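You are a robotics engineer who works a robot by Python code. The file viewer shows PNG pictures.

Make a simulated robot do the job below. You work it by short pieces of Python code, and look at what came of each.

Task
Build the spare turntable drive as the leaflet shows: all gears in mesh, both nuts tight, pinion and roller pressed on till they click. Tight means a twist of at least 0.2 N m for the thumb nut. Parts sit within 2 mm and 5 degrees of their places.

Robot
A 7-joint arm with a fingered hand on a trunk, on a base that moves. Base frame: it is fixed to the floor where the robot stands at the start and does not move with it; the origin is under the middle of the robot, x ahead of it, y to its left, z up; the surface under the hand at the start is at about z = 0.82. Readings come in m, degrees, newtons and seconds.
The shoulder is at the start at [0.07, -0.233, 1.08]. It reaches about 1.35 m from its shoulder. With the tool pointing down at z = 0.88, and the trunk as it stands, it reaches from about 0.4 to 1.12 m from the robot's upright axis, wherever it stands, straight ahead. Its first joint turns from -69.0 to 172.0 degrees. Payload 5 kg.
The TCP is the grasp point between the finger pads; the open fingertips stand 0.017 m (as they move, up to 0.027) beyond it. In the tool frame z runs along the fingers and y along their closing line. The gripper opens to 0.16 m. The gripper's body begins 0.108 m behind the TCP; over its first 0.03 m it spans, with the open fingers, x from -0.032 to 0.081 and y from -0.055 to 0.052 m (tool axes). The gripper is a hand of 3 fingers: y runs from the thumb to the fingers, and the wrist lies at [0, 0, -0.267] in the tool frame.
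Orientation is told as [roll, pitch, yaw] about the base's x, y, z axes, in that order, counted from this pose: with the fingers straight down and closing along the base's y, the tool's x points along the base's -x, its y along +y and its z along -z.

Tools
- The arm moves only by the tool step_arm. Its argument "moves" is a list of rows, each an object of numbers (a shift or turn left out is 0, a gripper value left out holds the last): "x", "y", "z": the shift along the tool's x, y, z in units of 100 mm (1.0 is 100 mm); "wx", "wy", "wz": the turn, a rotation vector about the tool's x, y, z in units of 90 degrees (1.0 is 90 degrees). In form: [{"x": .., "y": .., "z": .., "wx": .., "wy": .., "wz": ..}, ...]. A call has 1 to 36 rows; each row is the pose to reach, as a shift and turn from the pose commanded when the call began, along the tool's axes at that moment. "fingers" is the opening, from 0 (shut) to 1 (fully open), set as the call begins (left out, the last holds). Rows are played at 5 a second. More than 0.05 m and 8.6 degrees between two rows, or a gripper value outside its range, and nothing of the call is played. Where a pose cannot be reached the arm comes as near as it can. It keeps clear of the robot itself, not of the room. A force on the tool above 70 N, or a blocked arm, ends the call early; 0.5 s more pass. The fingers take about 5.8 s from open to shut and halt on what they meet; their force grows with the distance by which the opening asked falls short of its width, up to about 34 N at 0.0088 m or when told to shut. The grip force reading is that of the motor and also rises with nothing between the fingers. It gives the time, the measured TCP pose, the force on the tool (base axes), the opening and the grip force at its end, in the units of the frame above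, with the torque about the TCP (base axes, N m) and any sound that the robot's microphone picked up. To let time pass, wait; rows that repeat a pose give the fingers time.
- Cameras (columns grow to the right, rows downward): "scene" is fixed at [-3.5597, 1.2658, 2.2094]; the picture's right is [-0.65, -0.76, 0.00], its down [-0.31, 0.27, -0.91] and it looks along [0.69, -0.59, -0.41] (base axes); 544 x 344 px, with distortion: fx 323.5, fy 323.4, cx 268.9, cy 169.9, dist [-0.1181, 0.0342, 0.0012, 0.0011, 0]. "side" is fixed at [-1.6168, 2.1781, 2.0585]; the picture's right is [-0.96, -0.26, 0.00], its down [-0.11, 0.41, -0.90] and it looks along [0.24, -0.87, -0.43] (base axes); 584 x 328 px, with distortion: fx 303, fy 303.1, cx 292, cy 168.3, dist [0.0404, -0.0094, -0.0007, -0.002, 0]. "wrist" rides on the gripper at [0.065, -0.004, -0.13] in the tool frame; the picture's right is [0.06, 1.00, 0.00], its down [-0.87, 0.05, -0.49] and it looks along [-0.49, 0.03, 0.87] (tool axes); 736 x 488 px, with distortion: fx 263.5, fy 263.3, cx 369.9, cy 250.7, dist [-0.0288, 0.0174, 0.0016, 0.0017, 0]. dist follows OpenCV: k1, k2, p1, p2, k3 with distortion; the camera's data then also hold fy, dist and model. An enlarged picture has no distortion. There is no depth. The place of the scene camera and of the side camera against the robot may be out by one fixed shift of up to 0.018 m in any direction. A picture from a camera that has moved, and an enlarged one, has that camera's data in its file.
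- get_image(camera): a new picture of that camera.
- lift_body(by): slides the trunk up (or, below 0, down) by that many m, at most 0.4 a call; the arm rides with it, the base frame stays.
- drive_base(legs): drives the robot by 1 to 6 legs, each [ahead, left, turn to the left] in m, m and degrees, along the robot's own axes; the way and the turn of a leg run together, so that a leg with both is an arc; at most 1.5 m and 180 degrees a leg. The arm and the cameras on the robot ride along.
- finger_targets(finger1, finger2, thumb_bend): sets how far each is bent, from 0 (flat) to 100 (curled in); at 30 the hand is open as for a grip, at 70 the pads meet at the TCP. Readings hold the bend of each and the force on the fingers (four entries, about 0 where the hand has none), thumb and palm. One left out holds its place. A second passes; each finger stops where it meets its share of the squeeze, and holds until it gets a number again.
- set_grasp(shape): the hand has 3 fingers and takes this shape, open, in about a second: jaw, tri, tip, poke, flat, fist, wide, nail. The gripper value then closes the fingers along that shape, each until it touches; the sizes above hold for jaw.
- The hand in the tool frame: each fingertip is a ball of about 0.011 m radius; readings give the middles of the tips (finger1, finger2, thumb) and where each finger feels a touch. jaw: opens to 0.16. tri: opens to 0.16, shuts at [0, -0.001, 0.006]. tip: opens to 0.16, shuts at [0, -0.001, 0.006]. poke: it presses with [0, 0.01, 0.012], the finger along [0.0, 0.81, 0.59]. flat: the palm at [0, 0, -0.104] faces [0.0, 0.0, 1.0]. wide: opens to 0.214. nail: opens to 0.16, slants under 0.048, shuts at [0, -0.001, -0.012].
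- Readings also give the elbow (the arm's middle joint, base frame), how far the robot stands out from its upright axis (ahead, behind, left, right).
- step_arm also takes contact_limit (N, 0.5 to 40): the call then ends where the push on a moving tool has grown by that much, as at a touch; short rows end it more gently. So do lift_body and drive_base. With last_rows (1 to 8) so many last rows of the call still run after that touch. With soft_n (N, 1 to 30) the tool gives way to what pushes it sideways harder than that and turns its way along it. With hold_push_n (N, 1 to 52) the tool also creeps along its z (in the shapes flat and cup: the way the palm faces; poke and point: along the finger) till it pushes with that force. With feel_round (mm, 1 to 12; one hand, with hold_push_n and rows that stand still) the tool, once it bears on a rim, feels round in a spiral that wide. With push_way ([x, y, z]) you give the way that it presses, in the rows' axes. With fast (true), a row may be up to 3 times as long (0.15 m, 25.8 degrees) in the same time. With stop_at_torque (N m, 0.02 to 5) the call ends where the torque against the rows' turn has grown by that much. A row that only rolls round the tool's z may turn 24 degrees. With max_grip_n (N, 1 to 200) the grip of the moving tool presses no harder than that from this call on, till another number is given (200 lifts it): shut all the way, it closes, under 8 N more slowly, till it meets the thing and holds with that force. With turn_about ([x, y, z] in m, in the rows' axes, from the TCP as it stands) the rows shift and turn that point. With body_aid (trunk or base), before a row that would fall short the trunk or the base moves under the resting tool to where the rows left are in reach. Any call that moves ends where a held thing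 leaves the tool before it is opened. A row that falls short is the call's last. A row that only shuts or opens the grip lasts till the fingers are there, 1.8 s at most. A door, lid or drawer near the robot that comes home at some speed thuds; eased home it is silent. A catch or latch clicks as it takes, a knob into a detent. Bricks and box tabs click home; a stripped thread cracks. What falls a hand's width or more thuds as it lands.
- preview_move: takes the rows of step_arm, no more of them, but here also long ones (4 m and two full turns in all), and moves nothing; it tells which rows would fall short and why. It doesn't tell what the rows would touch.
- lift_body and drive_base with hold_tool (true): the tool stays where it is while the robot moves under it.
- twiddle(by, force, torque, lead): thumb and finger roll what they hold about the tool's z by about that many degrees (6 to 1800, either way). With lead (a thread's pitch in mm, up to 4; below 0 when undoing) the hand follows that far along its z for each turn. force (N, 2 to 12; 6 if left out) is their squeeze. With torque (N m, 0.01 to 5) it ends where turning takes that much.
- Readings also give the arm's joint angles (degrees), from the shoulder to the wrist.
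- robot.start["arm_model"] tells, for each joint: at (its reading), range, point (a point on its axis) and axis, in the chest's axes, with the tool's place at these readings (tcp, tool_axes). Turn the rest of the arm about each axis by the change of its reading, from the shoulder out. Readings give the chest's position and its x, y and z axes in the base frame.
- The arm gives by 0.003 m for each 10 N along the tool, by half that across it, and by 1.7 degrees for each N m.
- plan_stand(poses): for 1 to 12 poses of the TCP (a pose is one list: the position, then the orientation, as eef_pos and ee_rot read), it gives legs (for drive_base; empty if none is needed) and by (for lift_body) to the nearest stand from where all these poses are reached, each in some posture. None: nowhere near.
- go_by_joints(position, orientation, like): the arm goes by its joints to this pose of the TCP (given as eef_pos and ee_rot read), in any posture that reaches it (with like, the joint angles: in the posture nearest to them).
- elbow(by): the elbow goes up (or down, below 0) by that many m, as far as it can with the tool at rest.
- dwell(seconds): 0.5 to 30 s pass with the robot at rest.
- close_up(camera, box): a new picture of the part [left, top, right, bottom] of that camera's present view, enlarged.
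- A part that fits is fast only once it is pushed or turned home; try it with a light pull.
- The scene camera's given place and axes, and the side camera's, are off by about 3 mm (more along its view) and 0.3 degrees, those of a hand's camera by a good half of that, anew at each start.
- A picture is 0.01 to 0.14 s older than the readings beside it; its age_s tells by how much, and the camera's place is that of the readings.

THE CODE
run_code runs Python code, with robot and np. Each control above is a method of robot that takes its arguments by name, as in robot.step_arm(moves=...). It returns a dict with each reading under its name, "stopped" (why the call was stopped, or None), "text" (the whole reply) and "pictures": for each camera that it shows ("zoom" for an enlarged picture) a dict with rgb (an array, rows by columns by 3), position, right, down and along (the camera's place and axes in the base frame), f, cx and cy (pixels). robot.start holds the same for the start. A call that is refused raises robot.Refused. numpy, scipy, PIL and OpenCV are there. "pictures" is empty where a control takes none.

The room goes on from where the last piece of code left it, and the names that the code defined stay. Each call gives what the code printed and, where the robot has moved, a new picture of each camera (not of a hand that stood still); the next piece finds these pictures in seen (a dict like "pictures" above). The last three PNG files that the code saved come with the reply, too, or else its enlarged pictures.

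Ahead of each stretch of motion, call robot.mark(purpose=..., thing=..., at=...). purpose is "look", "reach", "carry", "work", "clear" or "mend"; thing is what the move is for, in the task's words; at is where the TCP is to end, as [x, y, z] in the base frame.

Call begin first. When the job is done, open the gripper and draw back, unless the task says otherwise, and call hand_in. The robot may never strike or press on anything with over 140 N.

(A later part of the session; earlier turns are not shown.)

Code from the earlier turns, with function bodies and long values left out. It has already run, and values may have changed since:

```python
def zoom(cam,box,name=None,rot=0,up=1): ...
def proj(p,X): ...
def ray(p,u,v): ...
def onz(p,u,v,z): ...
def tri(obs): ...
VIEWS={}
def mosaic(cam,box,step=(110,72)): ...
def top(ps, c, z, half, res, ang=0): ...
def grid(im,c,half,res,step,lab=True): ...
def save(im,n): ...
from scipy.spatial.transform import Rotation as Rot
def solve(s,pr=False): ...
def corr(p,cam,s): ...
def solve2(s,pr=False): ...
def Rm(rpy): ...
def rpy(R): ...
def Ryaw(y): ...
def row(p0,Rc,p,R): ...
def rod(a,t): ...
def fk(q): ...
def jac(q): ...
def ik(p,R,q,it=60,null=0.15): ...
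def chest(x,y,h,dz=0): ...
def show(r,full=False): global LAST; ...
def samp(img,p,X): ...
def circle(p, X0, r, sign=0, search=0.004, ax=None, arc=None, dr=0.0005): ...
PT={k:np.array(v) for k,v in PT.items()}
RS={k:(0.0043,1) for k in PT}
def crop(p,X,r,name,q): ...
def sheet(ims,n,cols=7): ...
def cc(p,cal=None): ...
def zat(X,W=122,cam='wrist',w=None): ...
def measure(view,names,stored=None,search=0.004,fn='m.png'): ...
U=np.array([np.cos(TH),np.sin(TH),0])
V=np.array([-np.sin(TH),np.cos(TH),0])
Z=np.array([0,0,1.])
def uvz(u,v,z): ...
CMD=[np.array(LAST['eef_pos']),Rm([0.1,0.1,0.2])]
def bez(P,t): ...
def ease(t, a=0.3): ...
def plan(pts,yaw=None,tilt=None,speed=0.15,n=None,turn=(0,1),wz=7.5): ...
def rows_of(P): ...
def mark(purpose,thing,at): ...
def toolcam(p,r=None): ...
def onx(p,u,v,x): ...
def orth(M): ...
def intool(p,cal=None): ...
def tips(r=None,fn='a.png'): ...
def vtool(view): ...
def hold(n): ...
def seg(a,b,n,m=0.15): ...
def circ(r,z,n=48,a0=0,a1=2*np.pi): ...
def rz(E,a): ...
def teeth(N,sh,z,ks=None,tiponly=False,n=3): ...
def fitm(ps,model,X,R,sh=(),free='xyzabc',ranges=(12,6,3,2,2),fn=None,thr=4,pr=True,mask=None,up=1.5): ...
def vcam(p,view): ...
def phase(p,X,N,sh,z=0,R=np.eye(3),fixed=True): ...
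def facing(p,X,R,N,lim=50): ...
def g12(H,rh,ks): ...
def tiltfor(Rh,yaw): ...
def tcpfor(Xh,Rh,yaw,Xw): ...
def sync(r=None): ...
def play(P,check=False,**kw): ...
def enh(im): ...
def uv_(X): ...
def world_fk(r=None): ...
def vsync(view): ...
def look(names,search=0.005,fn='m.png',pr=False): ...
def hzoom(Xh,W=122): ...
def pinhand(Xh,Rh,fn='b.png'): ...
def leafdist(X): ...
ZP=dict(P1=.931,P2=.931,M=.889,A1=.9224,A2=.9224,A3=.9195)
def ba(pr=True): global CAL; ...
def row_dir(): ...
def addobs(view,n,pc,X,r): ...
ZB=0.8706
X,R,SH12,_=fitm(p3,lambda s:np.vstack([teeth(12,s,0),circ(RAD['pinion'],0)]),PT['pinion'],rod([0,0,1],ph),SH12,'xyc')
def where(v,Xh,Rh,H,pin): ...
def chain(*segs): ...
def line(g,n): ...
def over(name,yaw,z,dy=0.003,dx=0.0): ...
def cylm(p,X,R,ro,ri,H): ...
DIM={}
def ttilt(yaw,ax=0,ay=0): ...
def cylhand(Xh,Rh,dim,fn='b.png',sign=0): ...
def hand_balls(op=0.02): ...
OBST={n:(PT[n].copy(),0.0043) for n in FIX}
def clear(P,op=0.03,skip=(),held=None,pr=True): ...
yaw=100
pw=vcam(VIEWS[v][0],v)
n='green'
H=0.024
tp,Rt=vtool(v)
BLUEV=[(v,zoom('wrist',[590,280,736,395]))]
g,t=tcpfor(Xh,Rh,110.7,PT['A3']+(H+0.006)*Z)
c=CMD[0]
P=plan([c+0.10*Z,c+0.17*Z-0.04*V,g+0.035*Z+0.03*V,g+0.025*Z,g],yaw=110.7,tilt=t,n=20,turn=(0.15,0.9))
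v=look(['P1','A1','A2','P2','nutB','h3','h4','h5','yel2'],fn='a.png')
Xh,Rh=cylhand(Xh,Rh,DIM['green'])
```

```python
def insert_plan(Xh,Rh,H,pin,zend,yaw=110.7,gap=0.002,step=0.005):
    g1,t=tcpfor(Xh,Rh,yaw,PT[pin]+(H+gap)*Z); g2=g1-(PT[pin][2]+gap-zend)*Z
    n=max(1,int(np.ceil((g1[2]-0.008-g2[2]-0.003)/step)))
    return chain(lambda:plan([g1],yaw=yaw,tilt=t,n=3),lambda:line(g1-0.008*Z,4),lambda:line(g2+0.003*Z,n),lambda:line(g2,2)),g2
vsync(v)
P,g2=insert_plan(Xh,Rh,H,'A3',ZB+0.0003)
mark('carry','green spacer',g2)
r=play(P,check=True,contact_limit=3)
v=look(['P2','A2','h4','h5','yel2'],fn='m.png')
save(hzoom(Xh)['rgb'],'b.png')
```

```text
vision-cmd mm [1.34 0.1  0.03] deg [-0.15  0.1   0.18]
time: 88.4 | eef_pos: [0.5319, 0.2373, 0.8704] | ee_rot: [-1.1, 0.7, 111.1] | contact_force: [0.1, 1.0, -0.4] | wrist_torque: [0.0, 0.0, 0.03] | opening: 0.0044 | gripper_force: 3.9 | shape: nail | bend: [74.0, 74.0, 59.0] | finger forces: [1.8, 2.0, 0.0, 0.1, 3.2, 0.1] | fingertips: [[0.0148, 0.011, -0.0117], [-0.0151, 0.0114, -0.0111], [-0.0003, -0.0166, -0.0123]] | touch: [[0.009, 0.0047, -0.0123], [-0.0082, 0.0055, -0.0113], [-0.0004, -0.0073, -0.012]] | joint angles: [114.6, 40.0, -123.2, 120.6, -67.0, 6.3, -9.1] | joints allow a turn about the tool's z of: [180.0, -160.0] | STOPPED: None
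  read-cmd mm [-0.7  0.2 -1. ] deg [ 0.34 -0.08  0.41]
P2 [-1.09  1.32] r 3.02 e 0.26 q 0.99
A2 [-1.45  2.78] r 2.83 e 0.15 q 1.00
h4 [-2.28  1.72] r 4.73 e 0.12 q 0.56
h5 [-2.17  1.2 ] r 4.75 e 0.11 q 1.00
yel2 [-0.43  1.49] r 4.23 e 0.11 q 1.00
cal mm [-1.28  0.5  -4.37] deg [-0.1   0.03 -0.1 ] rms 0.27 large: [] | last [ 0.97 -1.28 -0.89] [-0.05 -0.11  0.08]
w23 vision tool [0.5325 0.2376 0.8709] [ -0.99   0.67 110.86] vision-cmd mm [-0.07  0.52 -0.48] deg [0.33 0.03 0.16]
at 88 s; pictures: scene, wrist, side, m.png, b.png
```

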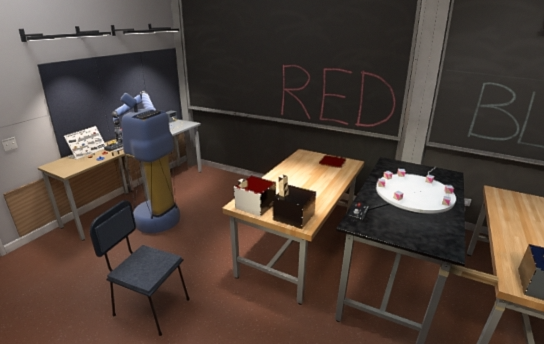

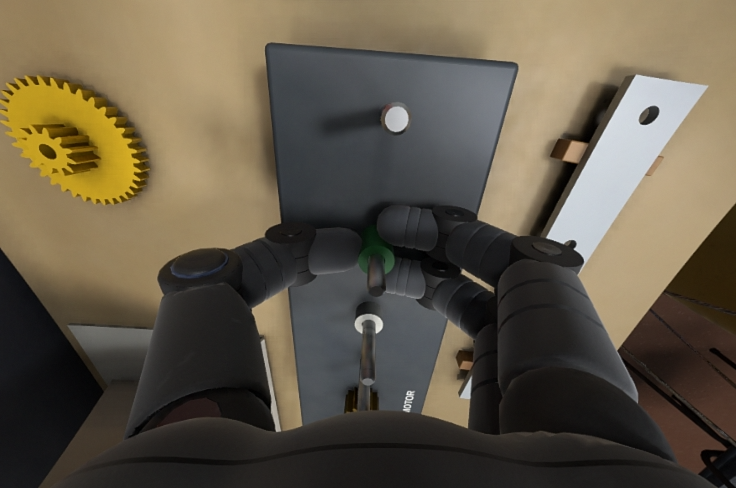

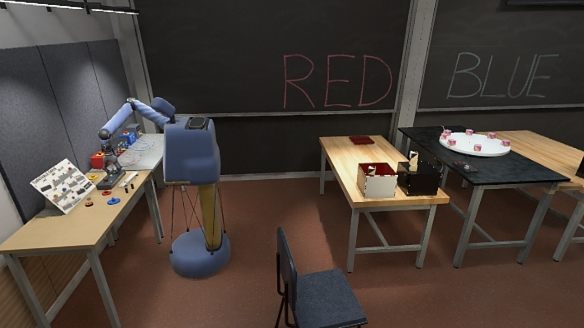

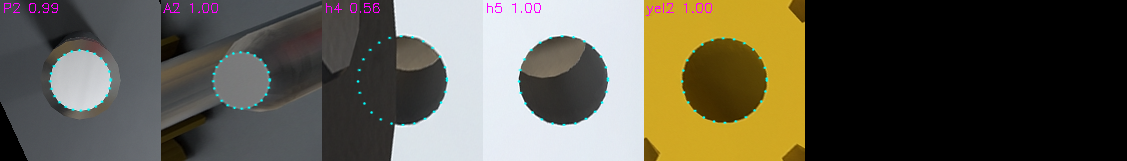

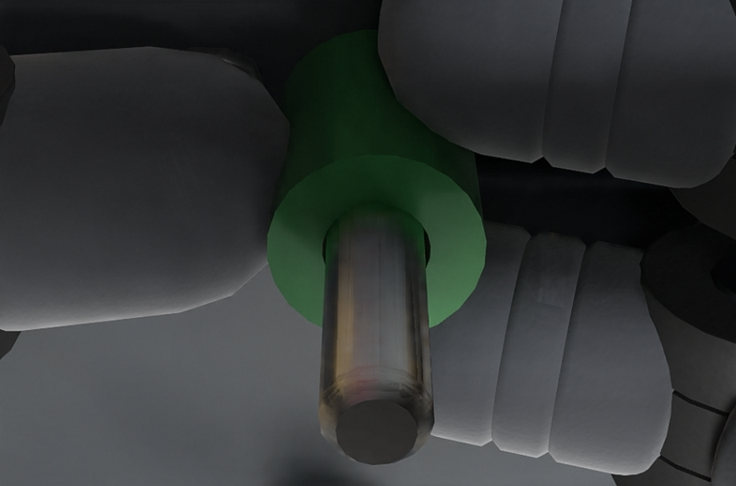

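```python
vsync(v)
g=CMD[0]*[1,1,0]+0.936*Z
mark('clear','green spacer',g)
r=play(chain(lambda:hold(3),lambda:plan([g],tilt=[0,0,0],n=6)),check=True,fingers=0.036/0.16)
OBST['green']=(np.r_[PT['A3'][:2],ZB+.024],.009)
yaw=110.7; g=over('red',yaw,0.829,dy=0.002); P=plan([CMD[0]+0.025*Z+0.02*V,g+0.16*Z-0.06*V,g+0.11*Z,g+0.03*Z],yaw=yaw,tilt=[0,0,0],n=15)
assert clear(P,0.036)>0.004
mark('reach','red gear',g)
r=play(P,check=True)
v=look(['red','nutA','roller','P1','h1'],fn='m.png')
def gearm(N,shD,hD,H,ks,kd,rh=0.0042,small=True):
    E=[teeth(N,shD,-hD,n=2),teeth(N,shD,-H,kd,True,n=2)]
    r2,w2=shD[4]/1000,shD[5]/1000
    E+=[rz(seg([r2,s*w2,-hD],[r2,s*w2,-H],3,.2),2*np.pi*k/N) for k in kd for s in(-1,1)]
    return np.vstack(E)
def learn_gear(n,N,view,fn='b.png'):
    pw=vcam(zat(PT[n]-0.015*Z,W=220),view); rp=N
    shD=[rp-2.5,1.8,rp,1.35,rp+2,0.6]
    ph=phase(pw,PT[n],12,SH12); R=rod([0,0,1],ph); ks=facing(pw,PT[n],R,12)
    X,R,s,_=fitm(pw,lambda s:g12(s[0]/1000,0.0042,ks),PT[n],R,[18],'xyc',ranges=(8,4,2,2)); hD=s[0]
    pd=phase(pw,X,N,shD,-hD/1000); Rd=rod([0,0,1],pd); kd=facing(pw,X,Rd,N,40)
    X2,Rd,s,_=fitm(pw,lambda s:teeth(N,s[:6],-s[6]/1000,n=2),X,Rd,shD+[hD],'c',ranges=(6,4,2,2),fn=fn)
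    d=np.arctan2(Rd[1,0],Rd[0,0])-np.arctan2(R[1,0],R[0,0]); print('disc phase - small phase',np.degrees(d))
    return dict(N=N,sh=s[:6],hD=s[6]/1000,d=d,R=R,X=X)
GR=learn_gear('red',32,v)
```

```text
vision-cmd mm [-0.07  0.52 -0.48] deg [0.33 0.03 0.16]
time: 91.9 | eef_pos: [0.533, 0.2375, 0.9361] | ee_rot: [-0.1, 0.3, 110.5] | contact_force: [0.3, -0.1, 0.2] | wrist_torque: [-0.01, 0.03, 0.0] | opening: 0.035 | gripper_force: 0.1 | shape: nail | bend: [66.0, 66.0, 51.0] | finger forces: [0.0, 0.0, 0.0, 0.1, 0.0, 0.0] | fingertips: [[0.0149, 0.0278, -0.0109], [-0.0151, 0.0283, -0.0116], [-0.0006, -0.0296, -0.0131]] | joint angles: [119.5, 40.7, -120.9, 120.6, -70.2, 13.1, -9.0] | joints allow a turn about the tool's z of: [180.0, -160.0] | STOPPED: None
  read-cmd mm [ 0.5 -0.1  0.1] deg [-0.25 -0.2  -0.36]
clear mm [('red', np.float64(17.8)), ('P1', np.float64(22.1)), ('A3', np.float64(27.8)), ('redD', np.float64(30.7))]
time: 95.4 | eef_pos: [0.3943, 0.4761, 0.8589] | ee_rot: [-0.1, 0.3, 110.5] | contact_force: [-0.4, 0.5, 0.5] | wrist_torque: [-0.01, 0.03, 0.0] | opening: 0.035 | gripper_force: 0.1 | shape: nail | bend: [66.0, 66.0, 51.0] | finger forces: [0.0, 0.0, 0.1, 0.1, 0.1, 0.1] | fingertips: [[0.0149, 0.0278, -0.0109], [-0.0151, 0.0283, -0.0116], [-0.0006, -0.0296, -0.0131]] | joint angles: [109.3, 13.1, -115.1, 113.0, -64.7, 9.4, 12.6] | joints allow a turn about the tool's z of: [160.0, -190.0] | STOPPED: None
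  read-cmd mm [ 0.4 -0.5 -0.1] deg [-0.25 -0.2  -0.2 ]
red [0.25 0.11] r 4.20 e 0.18 q 1.00
nutA [0.2  0.02] r 4.31 e 0.12 q 1.00
roller [ 0.38 -0.1 ] r 8.19 e 0.15 q 1.00
h1 [0.36 0.74] r 4.70 e 0.12 q 1.00
cal mm [-1.28  0.5  -4.37] deg [-0.1   0.03 -0.1 ] rms 0.28 large: [] | last [-0.07 -0.32  0.55] [-0.09  0.09  0.05]
w24 vision tool [0.3938 0.4769 0.8583] [  0.06   0.41 110.39] vision-cmd mm [-0.05  0.37 -0.66] deg [-0.4  -0.09 -0.31]
fit X [392.08 475.85 846.23] axis deg [0. 0.] phase -11.24 sh [15.89] | med 0.01 inl 270/312 sd [0.01 0.01 0.04 0.14]
fit X [392.08 475.85 846.23] axis deg [0. 0.] phase 1.88 sh [29.55  1.76 32.    1.35 33.94  0.51 16.04] | med 0.02 inl 308/384 sd [0.02 0.02 0.02 0.11 0.04 0.02 0.02 0.02]
disc phase - small phase 13.12006332455553
at 95 s; pictures: scene, wrist, side, m.png, b.png
```

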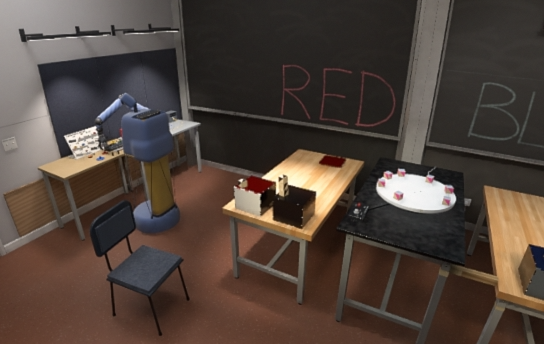

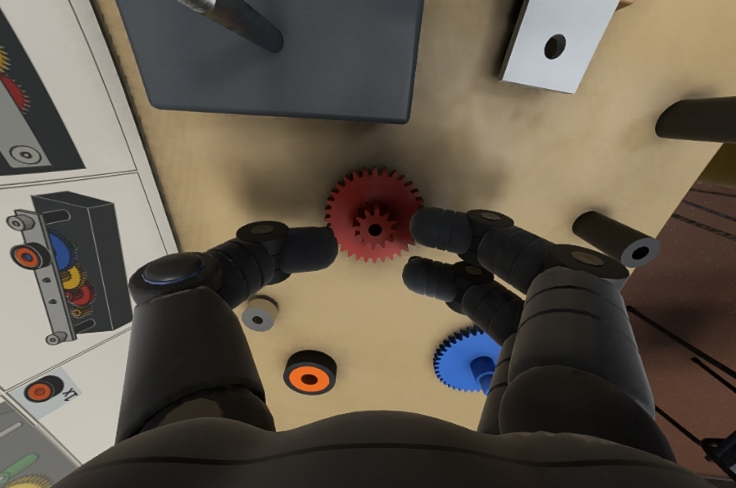

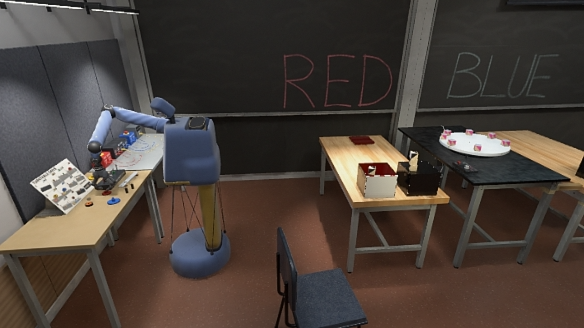

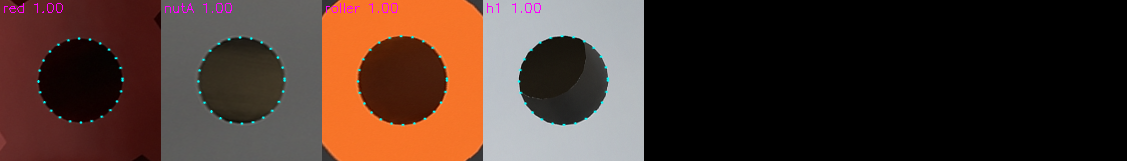

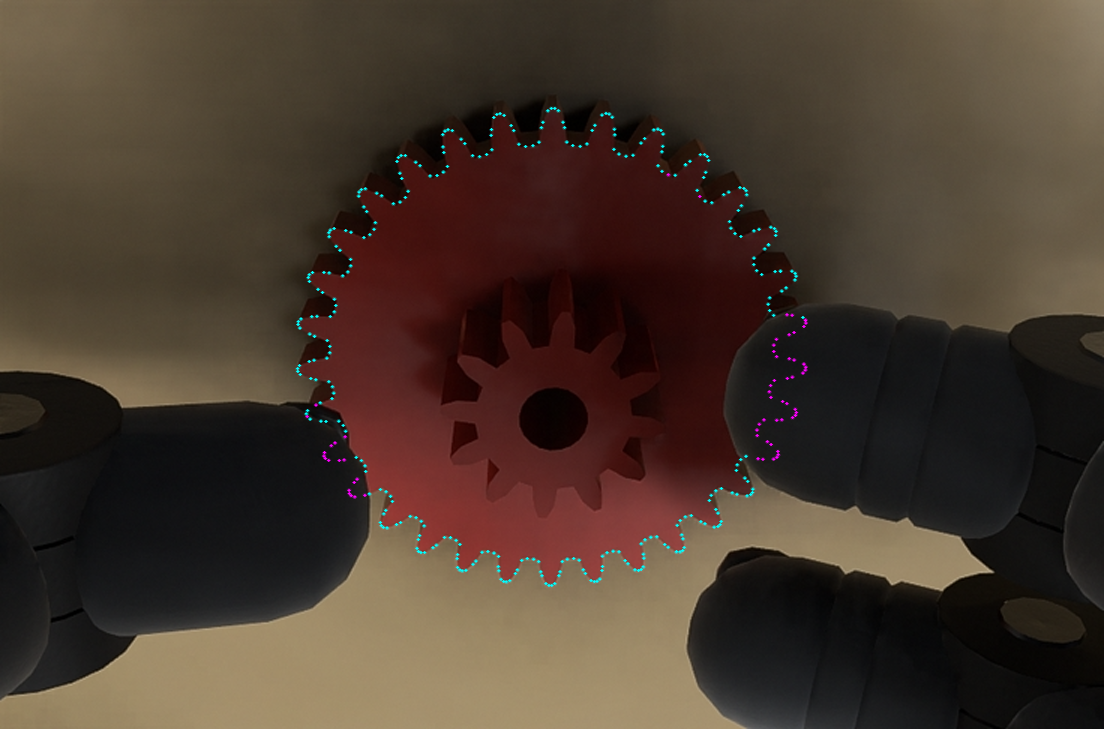

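```python
PT['sl1']=onz(vcam(seen['wrist'],v),640,253,0.8623); RS['sl1']=(0.0046,1); ZP['sl1']=0.8623; print(PT['sl1'])
measure(v,['sl1'],search=0.004,fn='a.png'); SLV=[(v,VIEWS[v][-1])]
vsync(v)
g=over('red',yaw,0.8302,dy=0.002)
mark('reach','red gear',g)
r=play(plan([g+0.02*Z,g],yaw=yaw,tilt=ttilt(yaw,-1.0),n=5),check=True)
r=play(hold(7),fingers=0,max_grip_n=6,hold_push_n=1.5)
def gearhand(G,Xh,Rh,fn='b.png',search=True):
    N=G['N']; pt=hzoom(Xh+[0,0,0.012],200)
    if search:
        Xh,_,_,_=circle(pt,Xh,0.0042,1); Rh=Rh@rod([0,0,1],phase(pt,Xh,12,SH12,R=Rh))
    ks=facing(pt,Xh,Rh,12); E=np.vstack([g12(G['hD'],0.0042,ks),rz(teeth(N,G['sh'],-G['hD'],n=2),G['d'])])
    Xh,Rh=fitm(pt,lambda s:g12(G['hD'],0.0042,ks),Xh,Rh,ranges=(8,5,3,2),thr=3,pr=False)[:2]
    return fitm(pt,lambda s:E,Xh,Rh,ranges=(5,3,2,2),fn=fn,thr=3)[:2]
v=look(['nutA','roller','h1','sl1']); tp,Rt=vtool(v)
Xh,Rh=gearhand(GR,Rt.T@(GR['X']-tp),Rt.T@GR['R'])
```

```text
[0.2506 0.4198 0.8623]
sl1 [1.03 0.36] r 4.38 e 0.10 q 1.00
vision-cmd mm [-0.05  0.37 -0.66] deg [-0.4  -0.09 -0.31]
time: 96.5 | eef_pos: [0.3948, 0.4772, 0.8304] | ee_rot: [0.9, 0.0, 110.9] | contact_force: [0.0, 0.4, 0.7] | wrist_torque: [-0.03, -0.03, -0.03] | opening: 0.035 | gripper_force: 0.2 | shape: nail | bend: [66.0, 66.0, 51.0] | finger forces: [0.1, 0.0, 0.0, 0.1, 0.0, 0.1] | fingertips: [[0.0149, 0.0278, -0.0109], [-0.0151, 0.0283, -0.0116], [-0.0006, -0.0296, -0.0131]] | joint angles: [107.0, 13.1, -116.0, 111.9, -63.7, 8.1, 11.1] | joints allow a turn about the tool's z of: [160.0, -190.0] | STOPPED: None
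  read-cmd mm [0.9 0.6 0.2] deg [ 0.04 -0.09  0.2 ]
time: 99.5 | eef_pos: [0.3943, 0.4763, 0.8295] | ee_rot: [0.9, 0.0, 110.9] | contact_force: [0.4, 0.8, 0.4] | mean force: [0.23, 0.18, 1.17] | wrist_torque: [0.01, 0.02, 0.0] | opening: 0.0166 | gripper_force: 5.7 | shape: nail | bend: [72.0, 72.0, 55.0] | finger forces: [3.0, 2.8, 0.0, 0.2, 5.5, 0.0] | fingertips: [[0.0151, 0.0176, -0.0118], [-0.0147, 0.0181, -0.0123], [0.0003, -0.0215, -0.0129]] | touch: [[0.0093, 0.0119, -0.012], [-0.0079, 0.0121, -0.0116], [0.001, -0.0134, -0.0134]] | joint angles: [107.0, 13.1, -116.0, 111.9, -63.7, 8.0, 11.0] | joints allow a turn about the tool's z of: [160.0, -190.0] | STOPPED: None
  resync: planned end [0.3939 0.4766 0.8302]
nutA [-5.2  -5.07] r 4.18 e 0.49 q 0.18
roller [-1.55  1.27] r 8.23 e 0.15 q 1.00
h1 [-1.22  0.47] r 4.73 e 0.13 q 1.00
sl1 [-1.48  0.38] r 4.42 e 0.15 q 1.00
cal mm [-1.28  0.5  -4.37] deg [-0.1   0.03 -0.1 ] rms 0.27 large: [] | last [ 1.15 -0.53 -0.25] [-0.04  0.01 -0.05]
w25 vision tool [0.3944 0.4764 0.8302] [  0.91   0.04 110.89] vision-cmd mm [0.11 0.11 0.73] deg [-0.04 -0.   -0.01]
fit X [  0.18   1.8  -15.97] axis deg [0.03 0.97] phase -57.32 sh [] | med 0.24 inl 518/720 sd [0.02 0.01 0.04 0.04 0.03 0.02]
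at 100 s; pictures: scene, wrist, side, a.png, m.png, b.png
```

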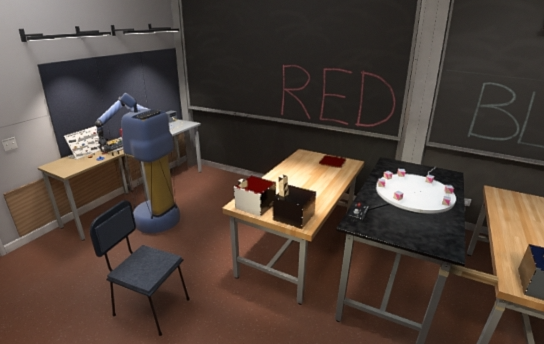

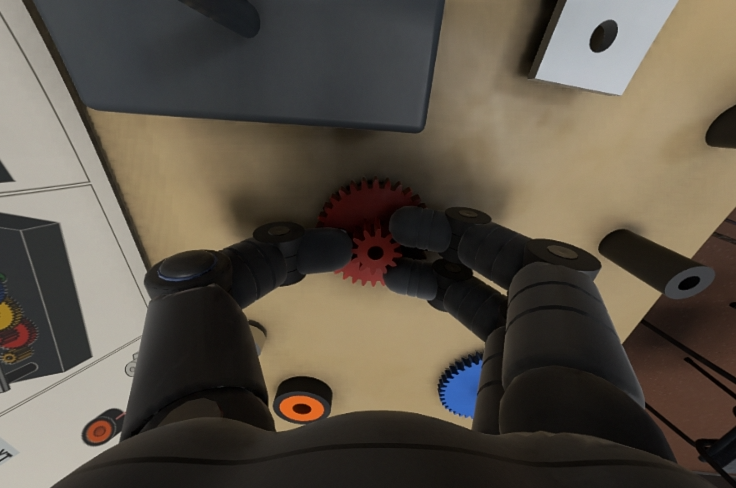

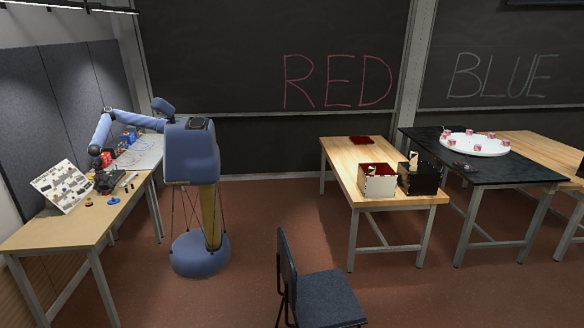

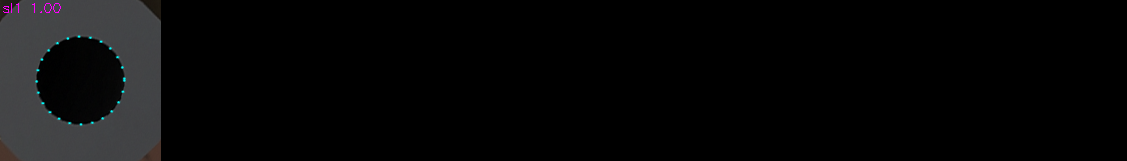

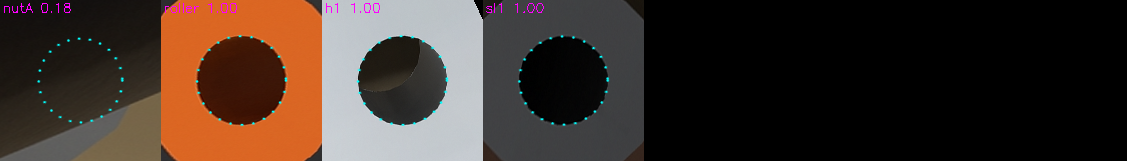

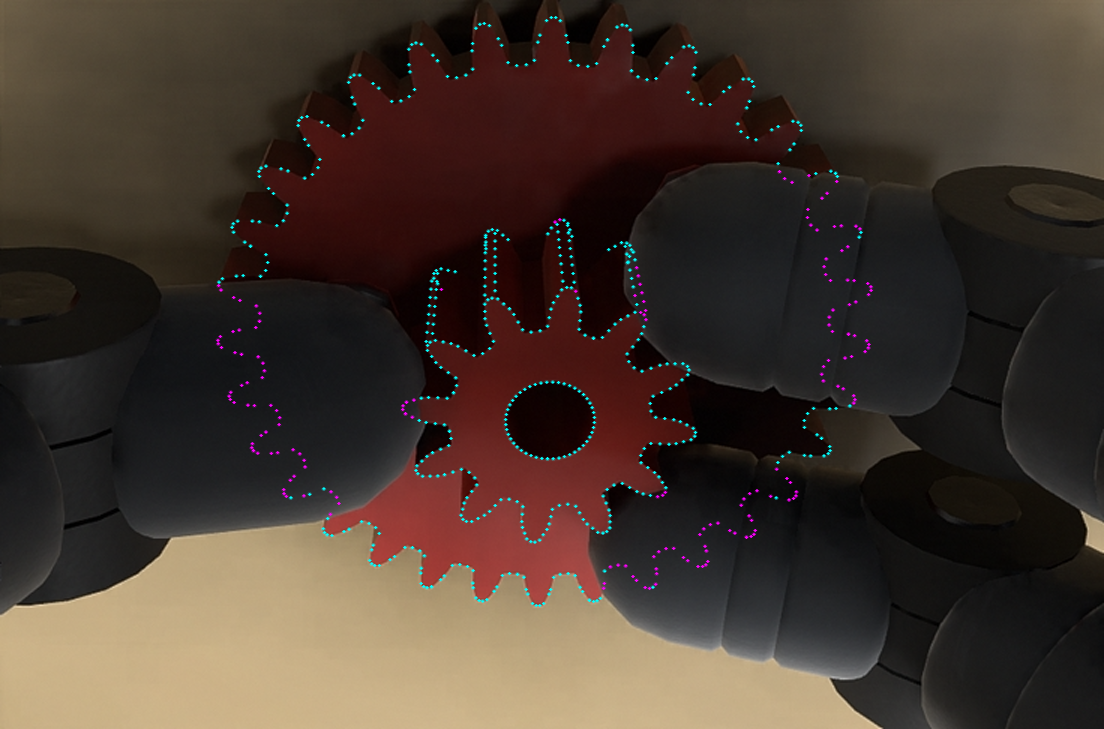

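```python
def small_phase(pw,X,rh,fn=None):
    ph=phase(pw,X,12,SH12); X,R,_,n=fitm(pw,lambda s:teeth(12,SH12,0),X,rod([0,0,1],ph),free='xyc',ranges=(6,4,2,2),fn=fn,thr=3); return X,np.arctan2(R[1,0],R[0,0])
Xp=np.r_[PT['M'][:2],ZB+0.019]
Xp1,a1=small_phase(vcam(VIEWS['w18'][1],'w18'),Xp,.0039,'a.png'); small_phase(vcam(VIEWS['w22'][1],'w22'),Xp,.0039)
def mesh_yaw(a1,pin1,pin2,N,d,Rh,yaw=110.7):
    e=PT[pin2]-PT[pin1]; phi=np.arctan2(e[1],e[0])
    Rw=Rot.from_rotvec(tiltfor(Rh,yaw)).as_matrix()@Ryaw(yaw)@Rh; a2=np.arctan2(Rw[1,0],Rw[0,0])+d
    err=np.angle(np.exp(1j*(N*(a2-phi-np.pi)+12*(a1-phi)-np.pi)))/N
    return yaw-np.degrees(err)
ym=mesh_yaw(a1,'M','A1',32,GR['d'],Rh); print(ym)
vsync(v); del OBST['red'],OBST['redD']; H=0.026
def discballs(R,z): return [[(R-.004)*np.cos(a),.002+(R-.004)*np.sin(a),z,.0055] for a in np.arange(0,6.28,.3)]
g,t=tcpfor(Xh,Rh,ym,PT['A1']+(H+0.006)*Z); c=CMD[0]
P=plan([c+0.11*Z,c+0.17*Z,g+0.04*Z+0.03*V,g+0.025*Z,g],yaw=ym,tilt=t,n=18,turn=(0.15,0.9))
assert clear(P,0.016,held=discballs(.034,.004))>0.005
mark('carry','red gear',g)
r=play(P,check=True)
v=look(['P1','A2','A3','nutB','nutA','h2','h3','h4','yel2'],fn='m.png')
Xh,Rh=gearhand(GR,Xh,Rh); where(v,Xh,Rh,H,'A1'); print(mesh_yaw(a1,'M','A1',32,GR['d'],Rh))
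```

```text
fit X [478.05 374.77 889.6 ] axis deg [0. 0.] phase -11.19 sh [] | med 0.01 inl 192/192 sd [0.01 0.01 0.04]
fit X [478.1 374.7 889.6] axis deg [0. 0.] phase -11.2 sh [] | med 0.01 inl 165/192 sd [0.01 0.01 0.06]
114.03201596314888
vision-cmd mm [0.11 0.11 0.73] deg [-0.04 -0.   -0.01]
clear mm [('A2', np.float64(13.5)), ('A1', np.float64(19.9)), ('base', np.float64(25.6)), ('P1', np.float64(26.3))]
time: 103.4 | eef_pos: [0.4947, 0.3328, 0.936] | ee_rot: [0.8, -0.1, 114.1] | contact_force: [-0.9, 0.8, -0.3] | wrist_torque: [0.01, 0.01, 0.01] | opening: 0.0167 | gripper_force: 6.1 | shape: nail | bend: [72.0, 72.0, 55.0] | finger forces: [3.2, 2.8, 0.0, 0.0, 5.0, 0.0] | fingertips: [[0.0151, 0.0176, -0.0118], [-0.0147, 0.0181, -0.0123], [0.0003, -0.0215, -0.0129]] | touch: [[0.0083, 0.0118, -0.0121], [-0.0081, 0.0128, -0.0122], [0.0004, -0.0118, -0.0134]] | joint angles: [116.8, 30.9, -117.1, 117.5, -68.5, 15.0, -4.9] | joints allow a turn about the tool's z of: [180.0, -170.0] | STOPPED: None
  read-cmd mm [-0.3 -1.4 -2.3] deg [ 0.19 -0.11  0.07]
P1 [-1.46  0.58] r 2.98 e 0.17 q 0.91
A2 [ 3.17 -1.76] r 2.84 e 0.55 q 0.40
A3 [-1.68  1.3 ] r 2.78 e 0.15 q 1.00
nutB [-1.94  0.95] r 4.31 e 0.10 q 1.00
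nutA [-1.54  0.24] r 4.30 e 0.09 q 1.00
h2 [-1.29  0.97] r 11.74 e 0.22 q 0.84
h3 [-1.34  1.1 ] r 4.70 e 0.12 q 1.00
h4 [-1.39  1.25] r 4.70 e 0.10 q 1.00
cal mm [-1.28  0.5  -4.37] deg [-0.1   0.03 -0.1 ] rms 0.28 large: [] | last [ 1.65 -1.11  0.51] [ 0.03  0.01 -0.02]
w26 vision tool [0.4956 0.3343 0.9374] [  0.85  -0.1  113.97] vision-cmd mm [ 0.6   0.12 -0.89] deg [ 0.17 -0.06 -0.06]
fit X [  0.21   1.86 -15.5 ] axis deg [0.16 0.72] phase -57.31 sh [] | med 0.22 inl 513/720 sd [0.02 0.01 0.04 0.04 0.03 0.02]
bottom-pin top (u,v,z) mm [ 0.48 -0.12  4.65] lean deg [ 0.15 -0.25] bottom over base 56.29
114.04045579766358
at 103 s; pictures: scene, wrist, side, a.png, m.png, b.png
```

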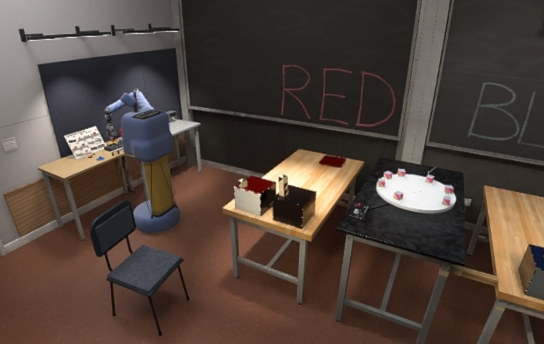

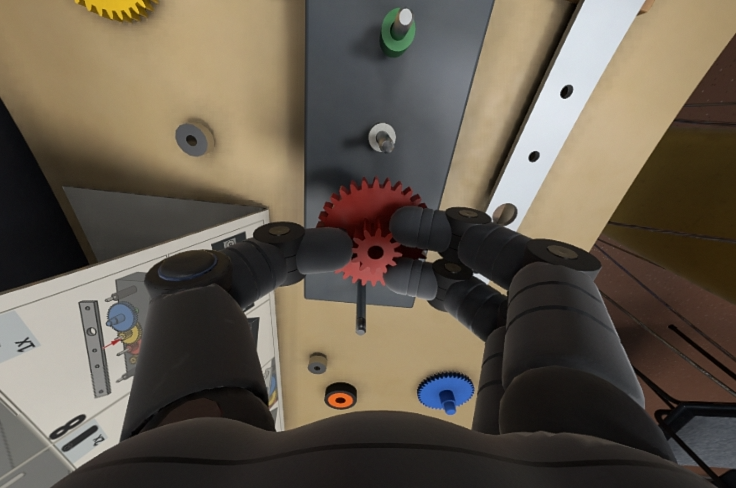

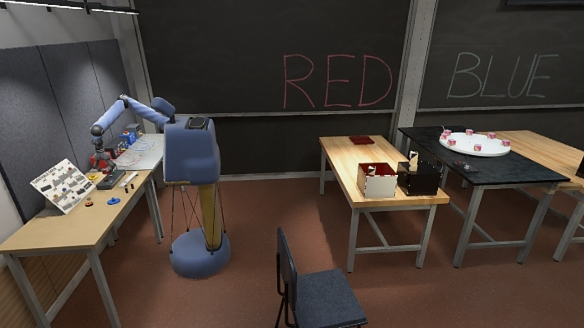

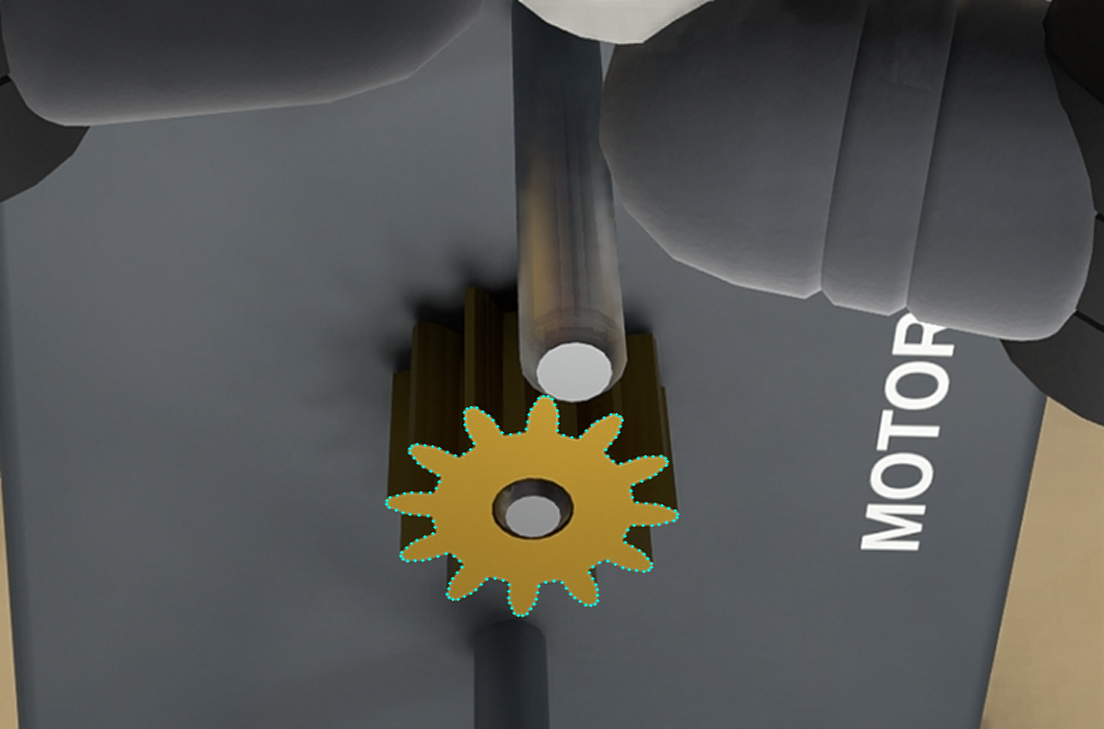

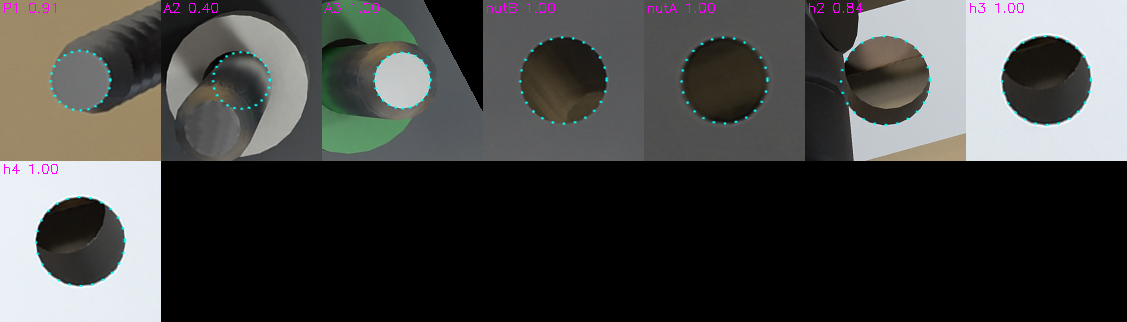

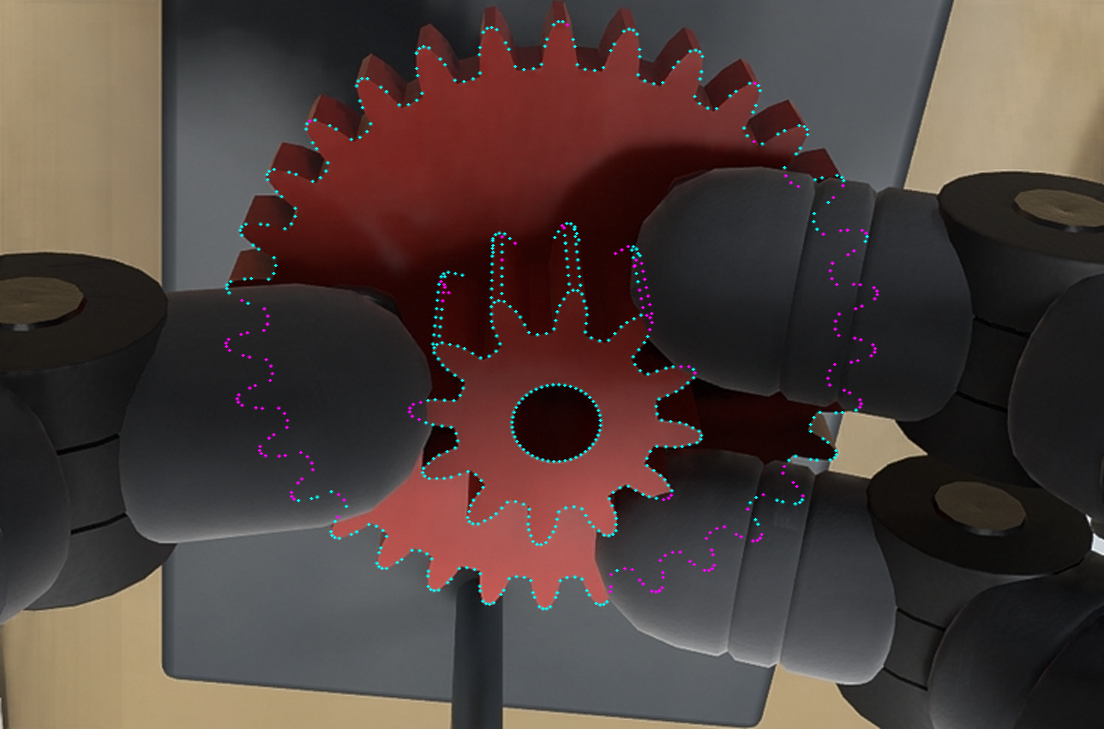

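```python
BLUEV.append((v,zoom('wrist',[385,350,507,431])))
vsync(v); ym=mesh_yaw(a1,'M','A1',32,GR['d'],Rh)
P,g2=insert_plan(Xh,Rh,H,'A1',ZB+0.0002,yaw=ym,step=0.004)
mark('carry','red gear',g2)
r=play(P,check=True,contact_limit=3.5)
v=look(['P1','A2','nutB','h2','h3','h4'],fn='m.png')
Xh,Rh=gearhand(GR,Xh,Rh,search=False); where(v,Xh,Rh,H,'A1')
zoom('wrist',[290,230,450,336],'a.png',0,1.5)
```

```text
vision-cmd mm [ 0.6   0.12 -0.89] deg [ 0.17 -0.06 -0.06]
time: 107.7 | eef_pos: [0.4945, 0.3339, 0.8798] | ee_rot: [0.8, -0.1, 114.1] | contact_force: [1.2, 1.1, 0.6] | wrist_torque: [-0.01, 0.03, -0.03] | opening: 0.0166 | gripper_force: 6.0 | shape: nail | bend: [72.0, 72.0, 55.0] | finger forces: [3.1, 2.6, 0.1, 0.0, 5.7, 0.0] | fingertips: [[0.0151, 0.0176, -0.0118], [-0.0147, 0.0181, -0.0123], [0.0003, -0.0215, -0.0129]] | touch: [[0.0086, 0.0115, -0.012], [-0.008, 0.0135, -0.0114], [0.001, -0.013, -0.0127]] | joint angles: [113.1, 30.1, -119.7, 117.2, -65.6, 10.4, -4.9] | joints allow a turn about the tool's z of: [180.0, -170.0] | STOPPED: None
  read-cmd mm [-0.5 -0.4 -1.5] deg [0.2  0.18 0.06]
P1 [-2.2   0.44] r 2.99 e 0.27 q 0.87
A2 [ 3.91 -3.49] r 2.90 e 0.69 q 0.41
nutB [-2.06  0.61] r 4.32 e 0.08 q 1.00
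h2 [-2.11  0.21] r 11.80 e 0.28 q 0.42
h3 [-2.02  0.14] r 4.72 e 0.11 q 1.00
h4 [-2.    0.12] r 4.72 e 0.13 q 1.00
cal mm [-1.28  0.5  -4.37] deg [-0.1   0.03 -0.1 ] rms 0.28 large: [] | last [ 1.96 -0.36 -0.1 ] [ 0.03 -0.01 -0.08]
w27 vision tool [0.4947 0.3338 0.8814] [  0.81  -0.1  113.98] vision-cmd mm [-0.38 -0.42  0.09] deg [ 0.2   0.19 -0.06]
fit X [  0.19   1.8  -15.61] axis deg [0.34 1.06] phase -57.3 sh [] | med 0.24 inl 455/720 sd [0.02 0.01 0.04 0.04 0.04 0.02]
bottom-pin top (u,v,z) mm [ -0.25  -0.13 -51.24] lean deg [-0.22 -0.46] bottom over base 0.4
at 108 s; pictures: scene, wrist, side, m.png, b.png, a.png
```

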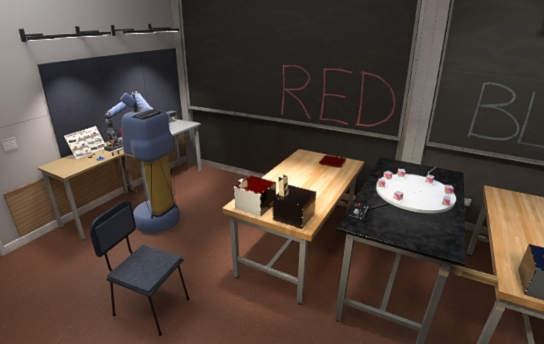

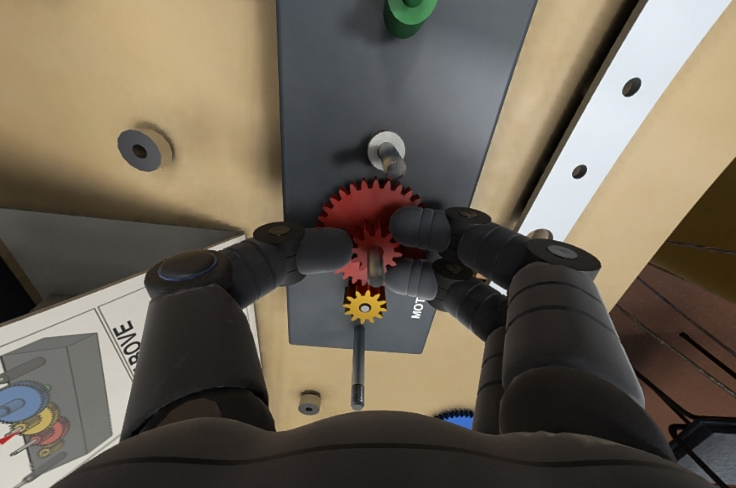

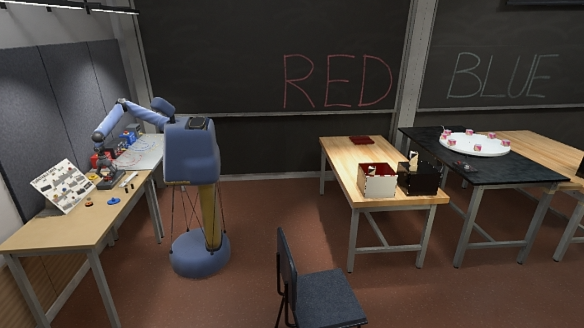

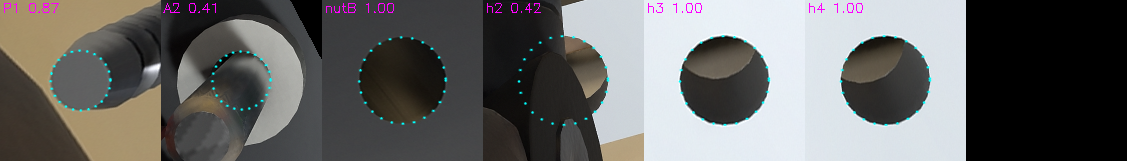

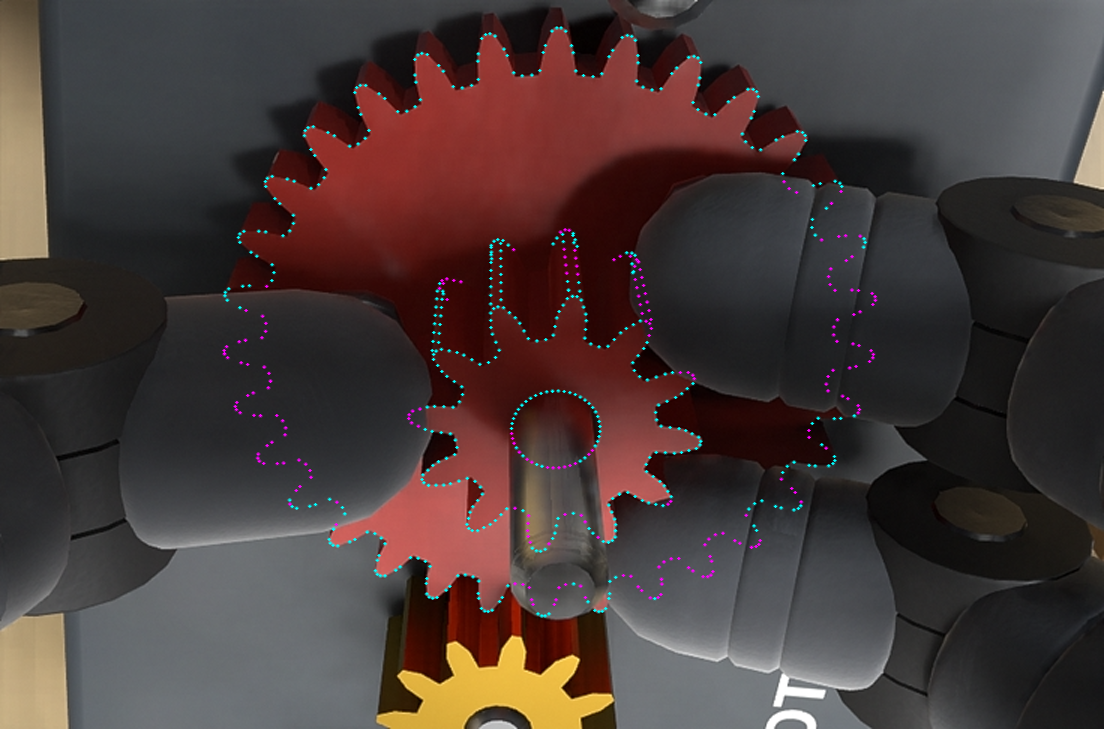

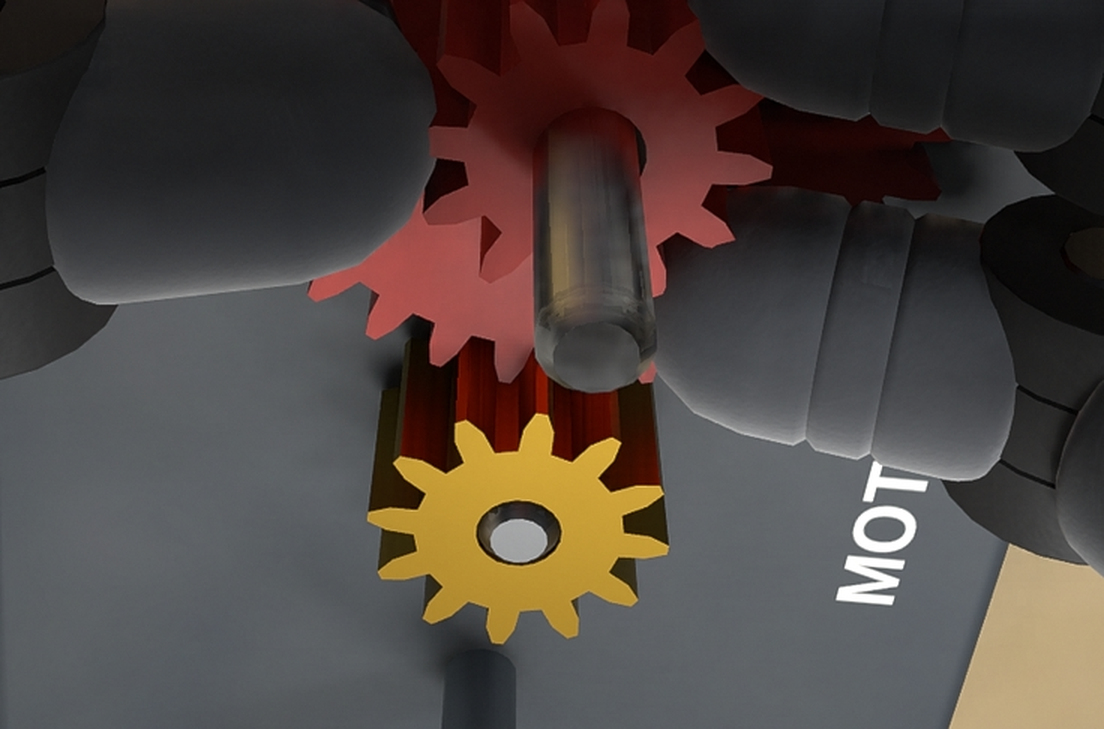

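```python
T,B,Rw=where(v,Xh,Rh,H,'A1'); vsync(v)
g=CMD[0]*[1,1,0]+0.936*Z
mark('clear','red gear',g)
r=play(chain(lambda:hold(3),lambda:plan([g],tilt=[0,0,0],n=6)),check=True,fingers=0.036/0.16)
v=look(['P1','A3','nutB','nutA','h2','h3','h4'],fn='m.png'); tp,Rt=vtool(v)
Xs,Rs=gearhand(GR,Rt.T@(T-0.0004*Z-tp),Rt.T@Rw,'a.png',search=False); TR,_,RR=where(v,Xs,Rs,H,'A1'); aR=np.arctan2(RR[1,0],RR[0,0]); print(np.degrees(aR))
OBST['red']=(TR,.014); OBST['redD']=(TR-.016*Z,.034)
yaw=110.7; g=over('yel2',yaw,0.8302,dy=0.002); P=plan([CMD[0]+0.025*Z+0.02*U,g+0.15*Z-0.05*U+0.03*V,g+0.10*Z,g+0.03*Z],yaw=yaw,tilt=[0,0,0],n=15)
assert clear(P,0.036)>0.004
mark('reach','yellow gear',g)
r=play(P,check=True)
v=look(['yel2','nutB','P2'],fn='m.png')
GY=learn_gear('yel2',36,v)
```

```text
bottom-pin top (u,v,z) mm [ -0.25  -0.13 -51.24] lean deg [-0.22 -0.46] bottom over base 0.4
vision-cmd mm [-0.38 -0.42  0.09] deg [ 0.2   0.19 -0.06]
time: 111.0 | eef_pos: [0.4953, 0.3337, 0.9352] | ee_rot: [0.1, 0.0, 114.2] | contact_force: [0.6, 0.3, -0.3] | wrist_torque: [0.0, 0.02, 0.01] | opening: 0.0345 | gripper_force: 0.1 | shape: nail | bend: [66.0, 66.0, 51.0] | finger forces: [0.0, 0.0, 0.0, 0.1, 0.1, 0.0] | fingertips: [[0.0151, 0.0282, -0.012], [-0.0146, 0.0289, -0.012], [-0.0006, -0.0301, -0.0134]] | joint angles: [116.7, 31.0, -117.2, 117.9, -68.3, 14.0, -4.6] | joints allow a turn about the tool's z of: [180.0, -170.0] | STOPPED: None
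  read-cmd mm [ 0.6 -0.1 -0.8] deg [-0.04  0.09  0.22]
P1 [-0.89  0.58] r 3.00 e 0.16 q 0.91
A3 [-0.55 -0.17] r 2.80 e 0.13 q 1.00
nutB [-0.41  0.19] r 4.33 e 0.09 q 1.00
nutA [-0.97  0.63] r 4.32 e 0.10 q 1.00
h2 [-1.18 -0.01] r 11.81 e 0.22 q 0.60
h3 [-1.13 -0.2 ] r 4.73 e 0.09 q 1.00
h4 [-1.09 -0.35] r 4.73 e 0.10 q 1.00
cal mm [-1.28  0.5  -4.37] deg [-0.1   0.03 -0.1 ] rms 0.28 large: [] | last [ 0.55 -0.01 -0.6 ] [ 0.03 -0.05 -0.02]
w28 vision tool [0.4953 0.3345 0.9348] [  0.1   -0.12 113.99] vision-cmd mm [ 0.61  0.66 -1.16] deg [0.07 0.14 0.02]
fit X [ 0.5   2.28 38.43] axis deg [-0.03  0.12] phase -57.22 sh [] | med 0.01 inl 645/720 sd [0.02 0.01 0.06 0.04 0.04 0.02]
bottom-pin top (u,v,z) mm [ -0.27  -0.15 -51.85] lean deg [-0.01 -0.09] bottom over base -0.19
-8.78283765112366
clear mm [('yel', np.float64(18.7)), ('A1', np.float64(24.7)), ('A2', np.float64(31.6)), ('yelD', np.float64(31.9))]
time: 114.3 | eef_pos: [0.7278, 0.2786, 0.8581] | ee_rot: [-0.2, 0.2, 111.0] | contact_force: [-0.4, -0.2, -0.5] | wrist_torque: [0.01, -0.02, -0.02] | opening: 0.0346 | gripper_force: 0.1 | shape: nail | bend: [66.0, 66.0, 51.0] | finger forces: [0.0, 0.0, 0.0, 0.1, 0.0, 0.1] | fingertips: [[0.0151, 0.0282, -0.012], [-0.0146, 0.0289, -0.012], [-0.0006, -0.0301, -0.0134]] | joint angles: [110.8, 32.9, -126.5, 90.7, -65.0, 16.5, -29.7] | joints allow a turn about the tool's z of: [200.0, -150.0] | STOPPED: None
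  read-cmd mm [ 1.1  0.2 -2.1] deg [-0.12 -0.26  0.3 ]
yel2 [-0.6   0.07] r 4.21 e 0.14 q 1.00
nutB [-0.44  0.16] r 4.31 e 0.11 q 1.00
cal mm [-1.28  0.5  -4.37] deg [-0.1   0.03 -0.1 ] rms 0.28 large: [] | last [ 0.5  -0.06 -0.  ] [-0.01 -0.    0.06]
w29 vision tool [0.727  0.2796 0.8596] [ -0.03   0.02 110.88] vision-cmd mm [ 0.28  1.15 -0.62] deg [-0.01 -0.03  0.18]
fit X [724.8  277.66 846.2 ] axis deg [0. 0.] phase -2.34 sh [15.67] | med 0.01 inl 299/312 sd [0.01 0.01 0.04 0.14]
fit X [724.8  277.66 846.2 ] axis deg [0. 0.] phase 2.68 sh [33.48  1.79 35.96  1.33 37.85  0.52 15.93] | med 0.01 inl 345/432 sd [0.01 0.02 0.02 0.11 0.04 0.01 0.02 0.02]
disc phase - small phase 5.021240321235207
at 114 s; pictures: scene, wrist, side, a.png, m.png, b.png
```

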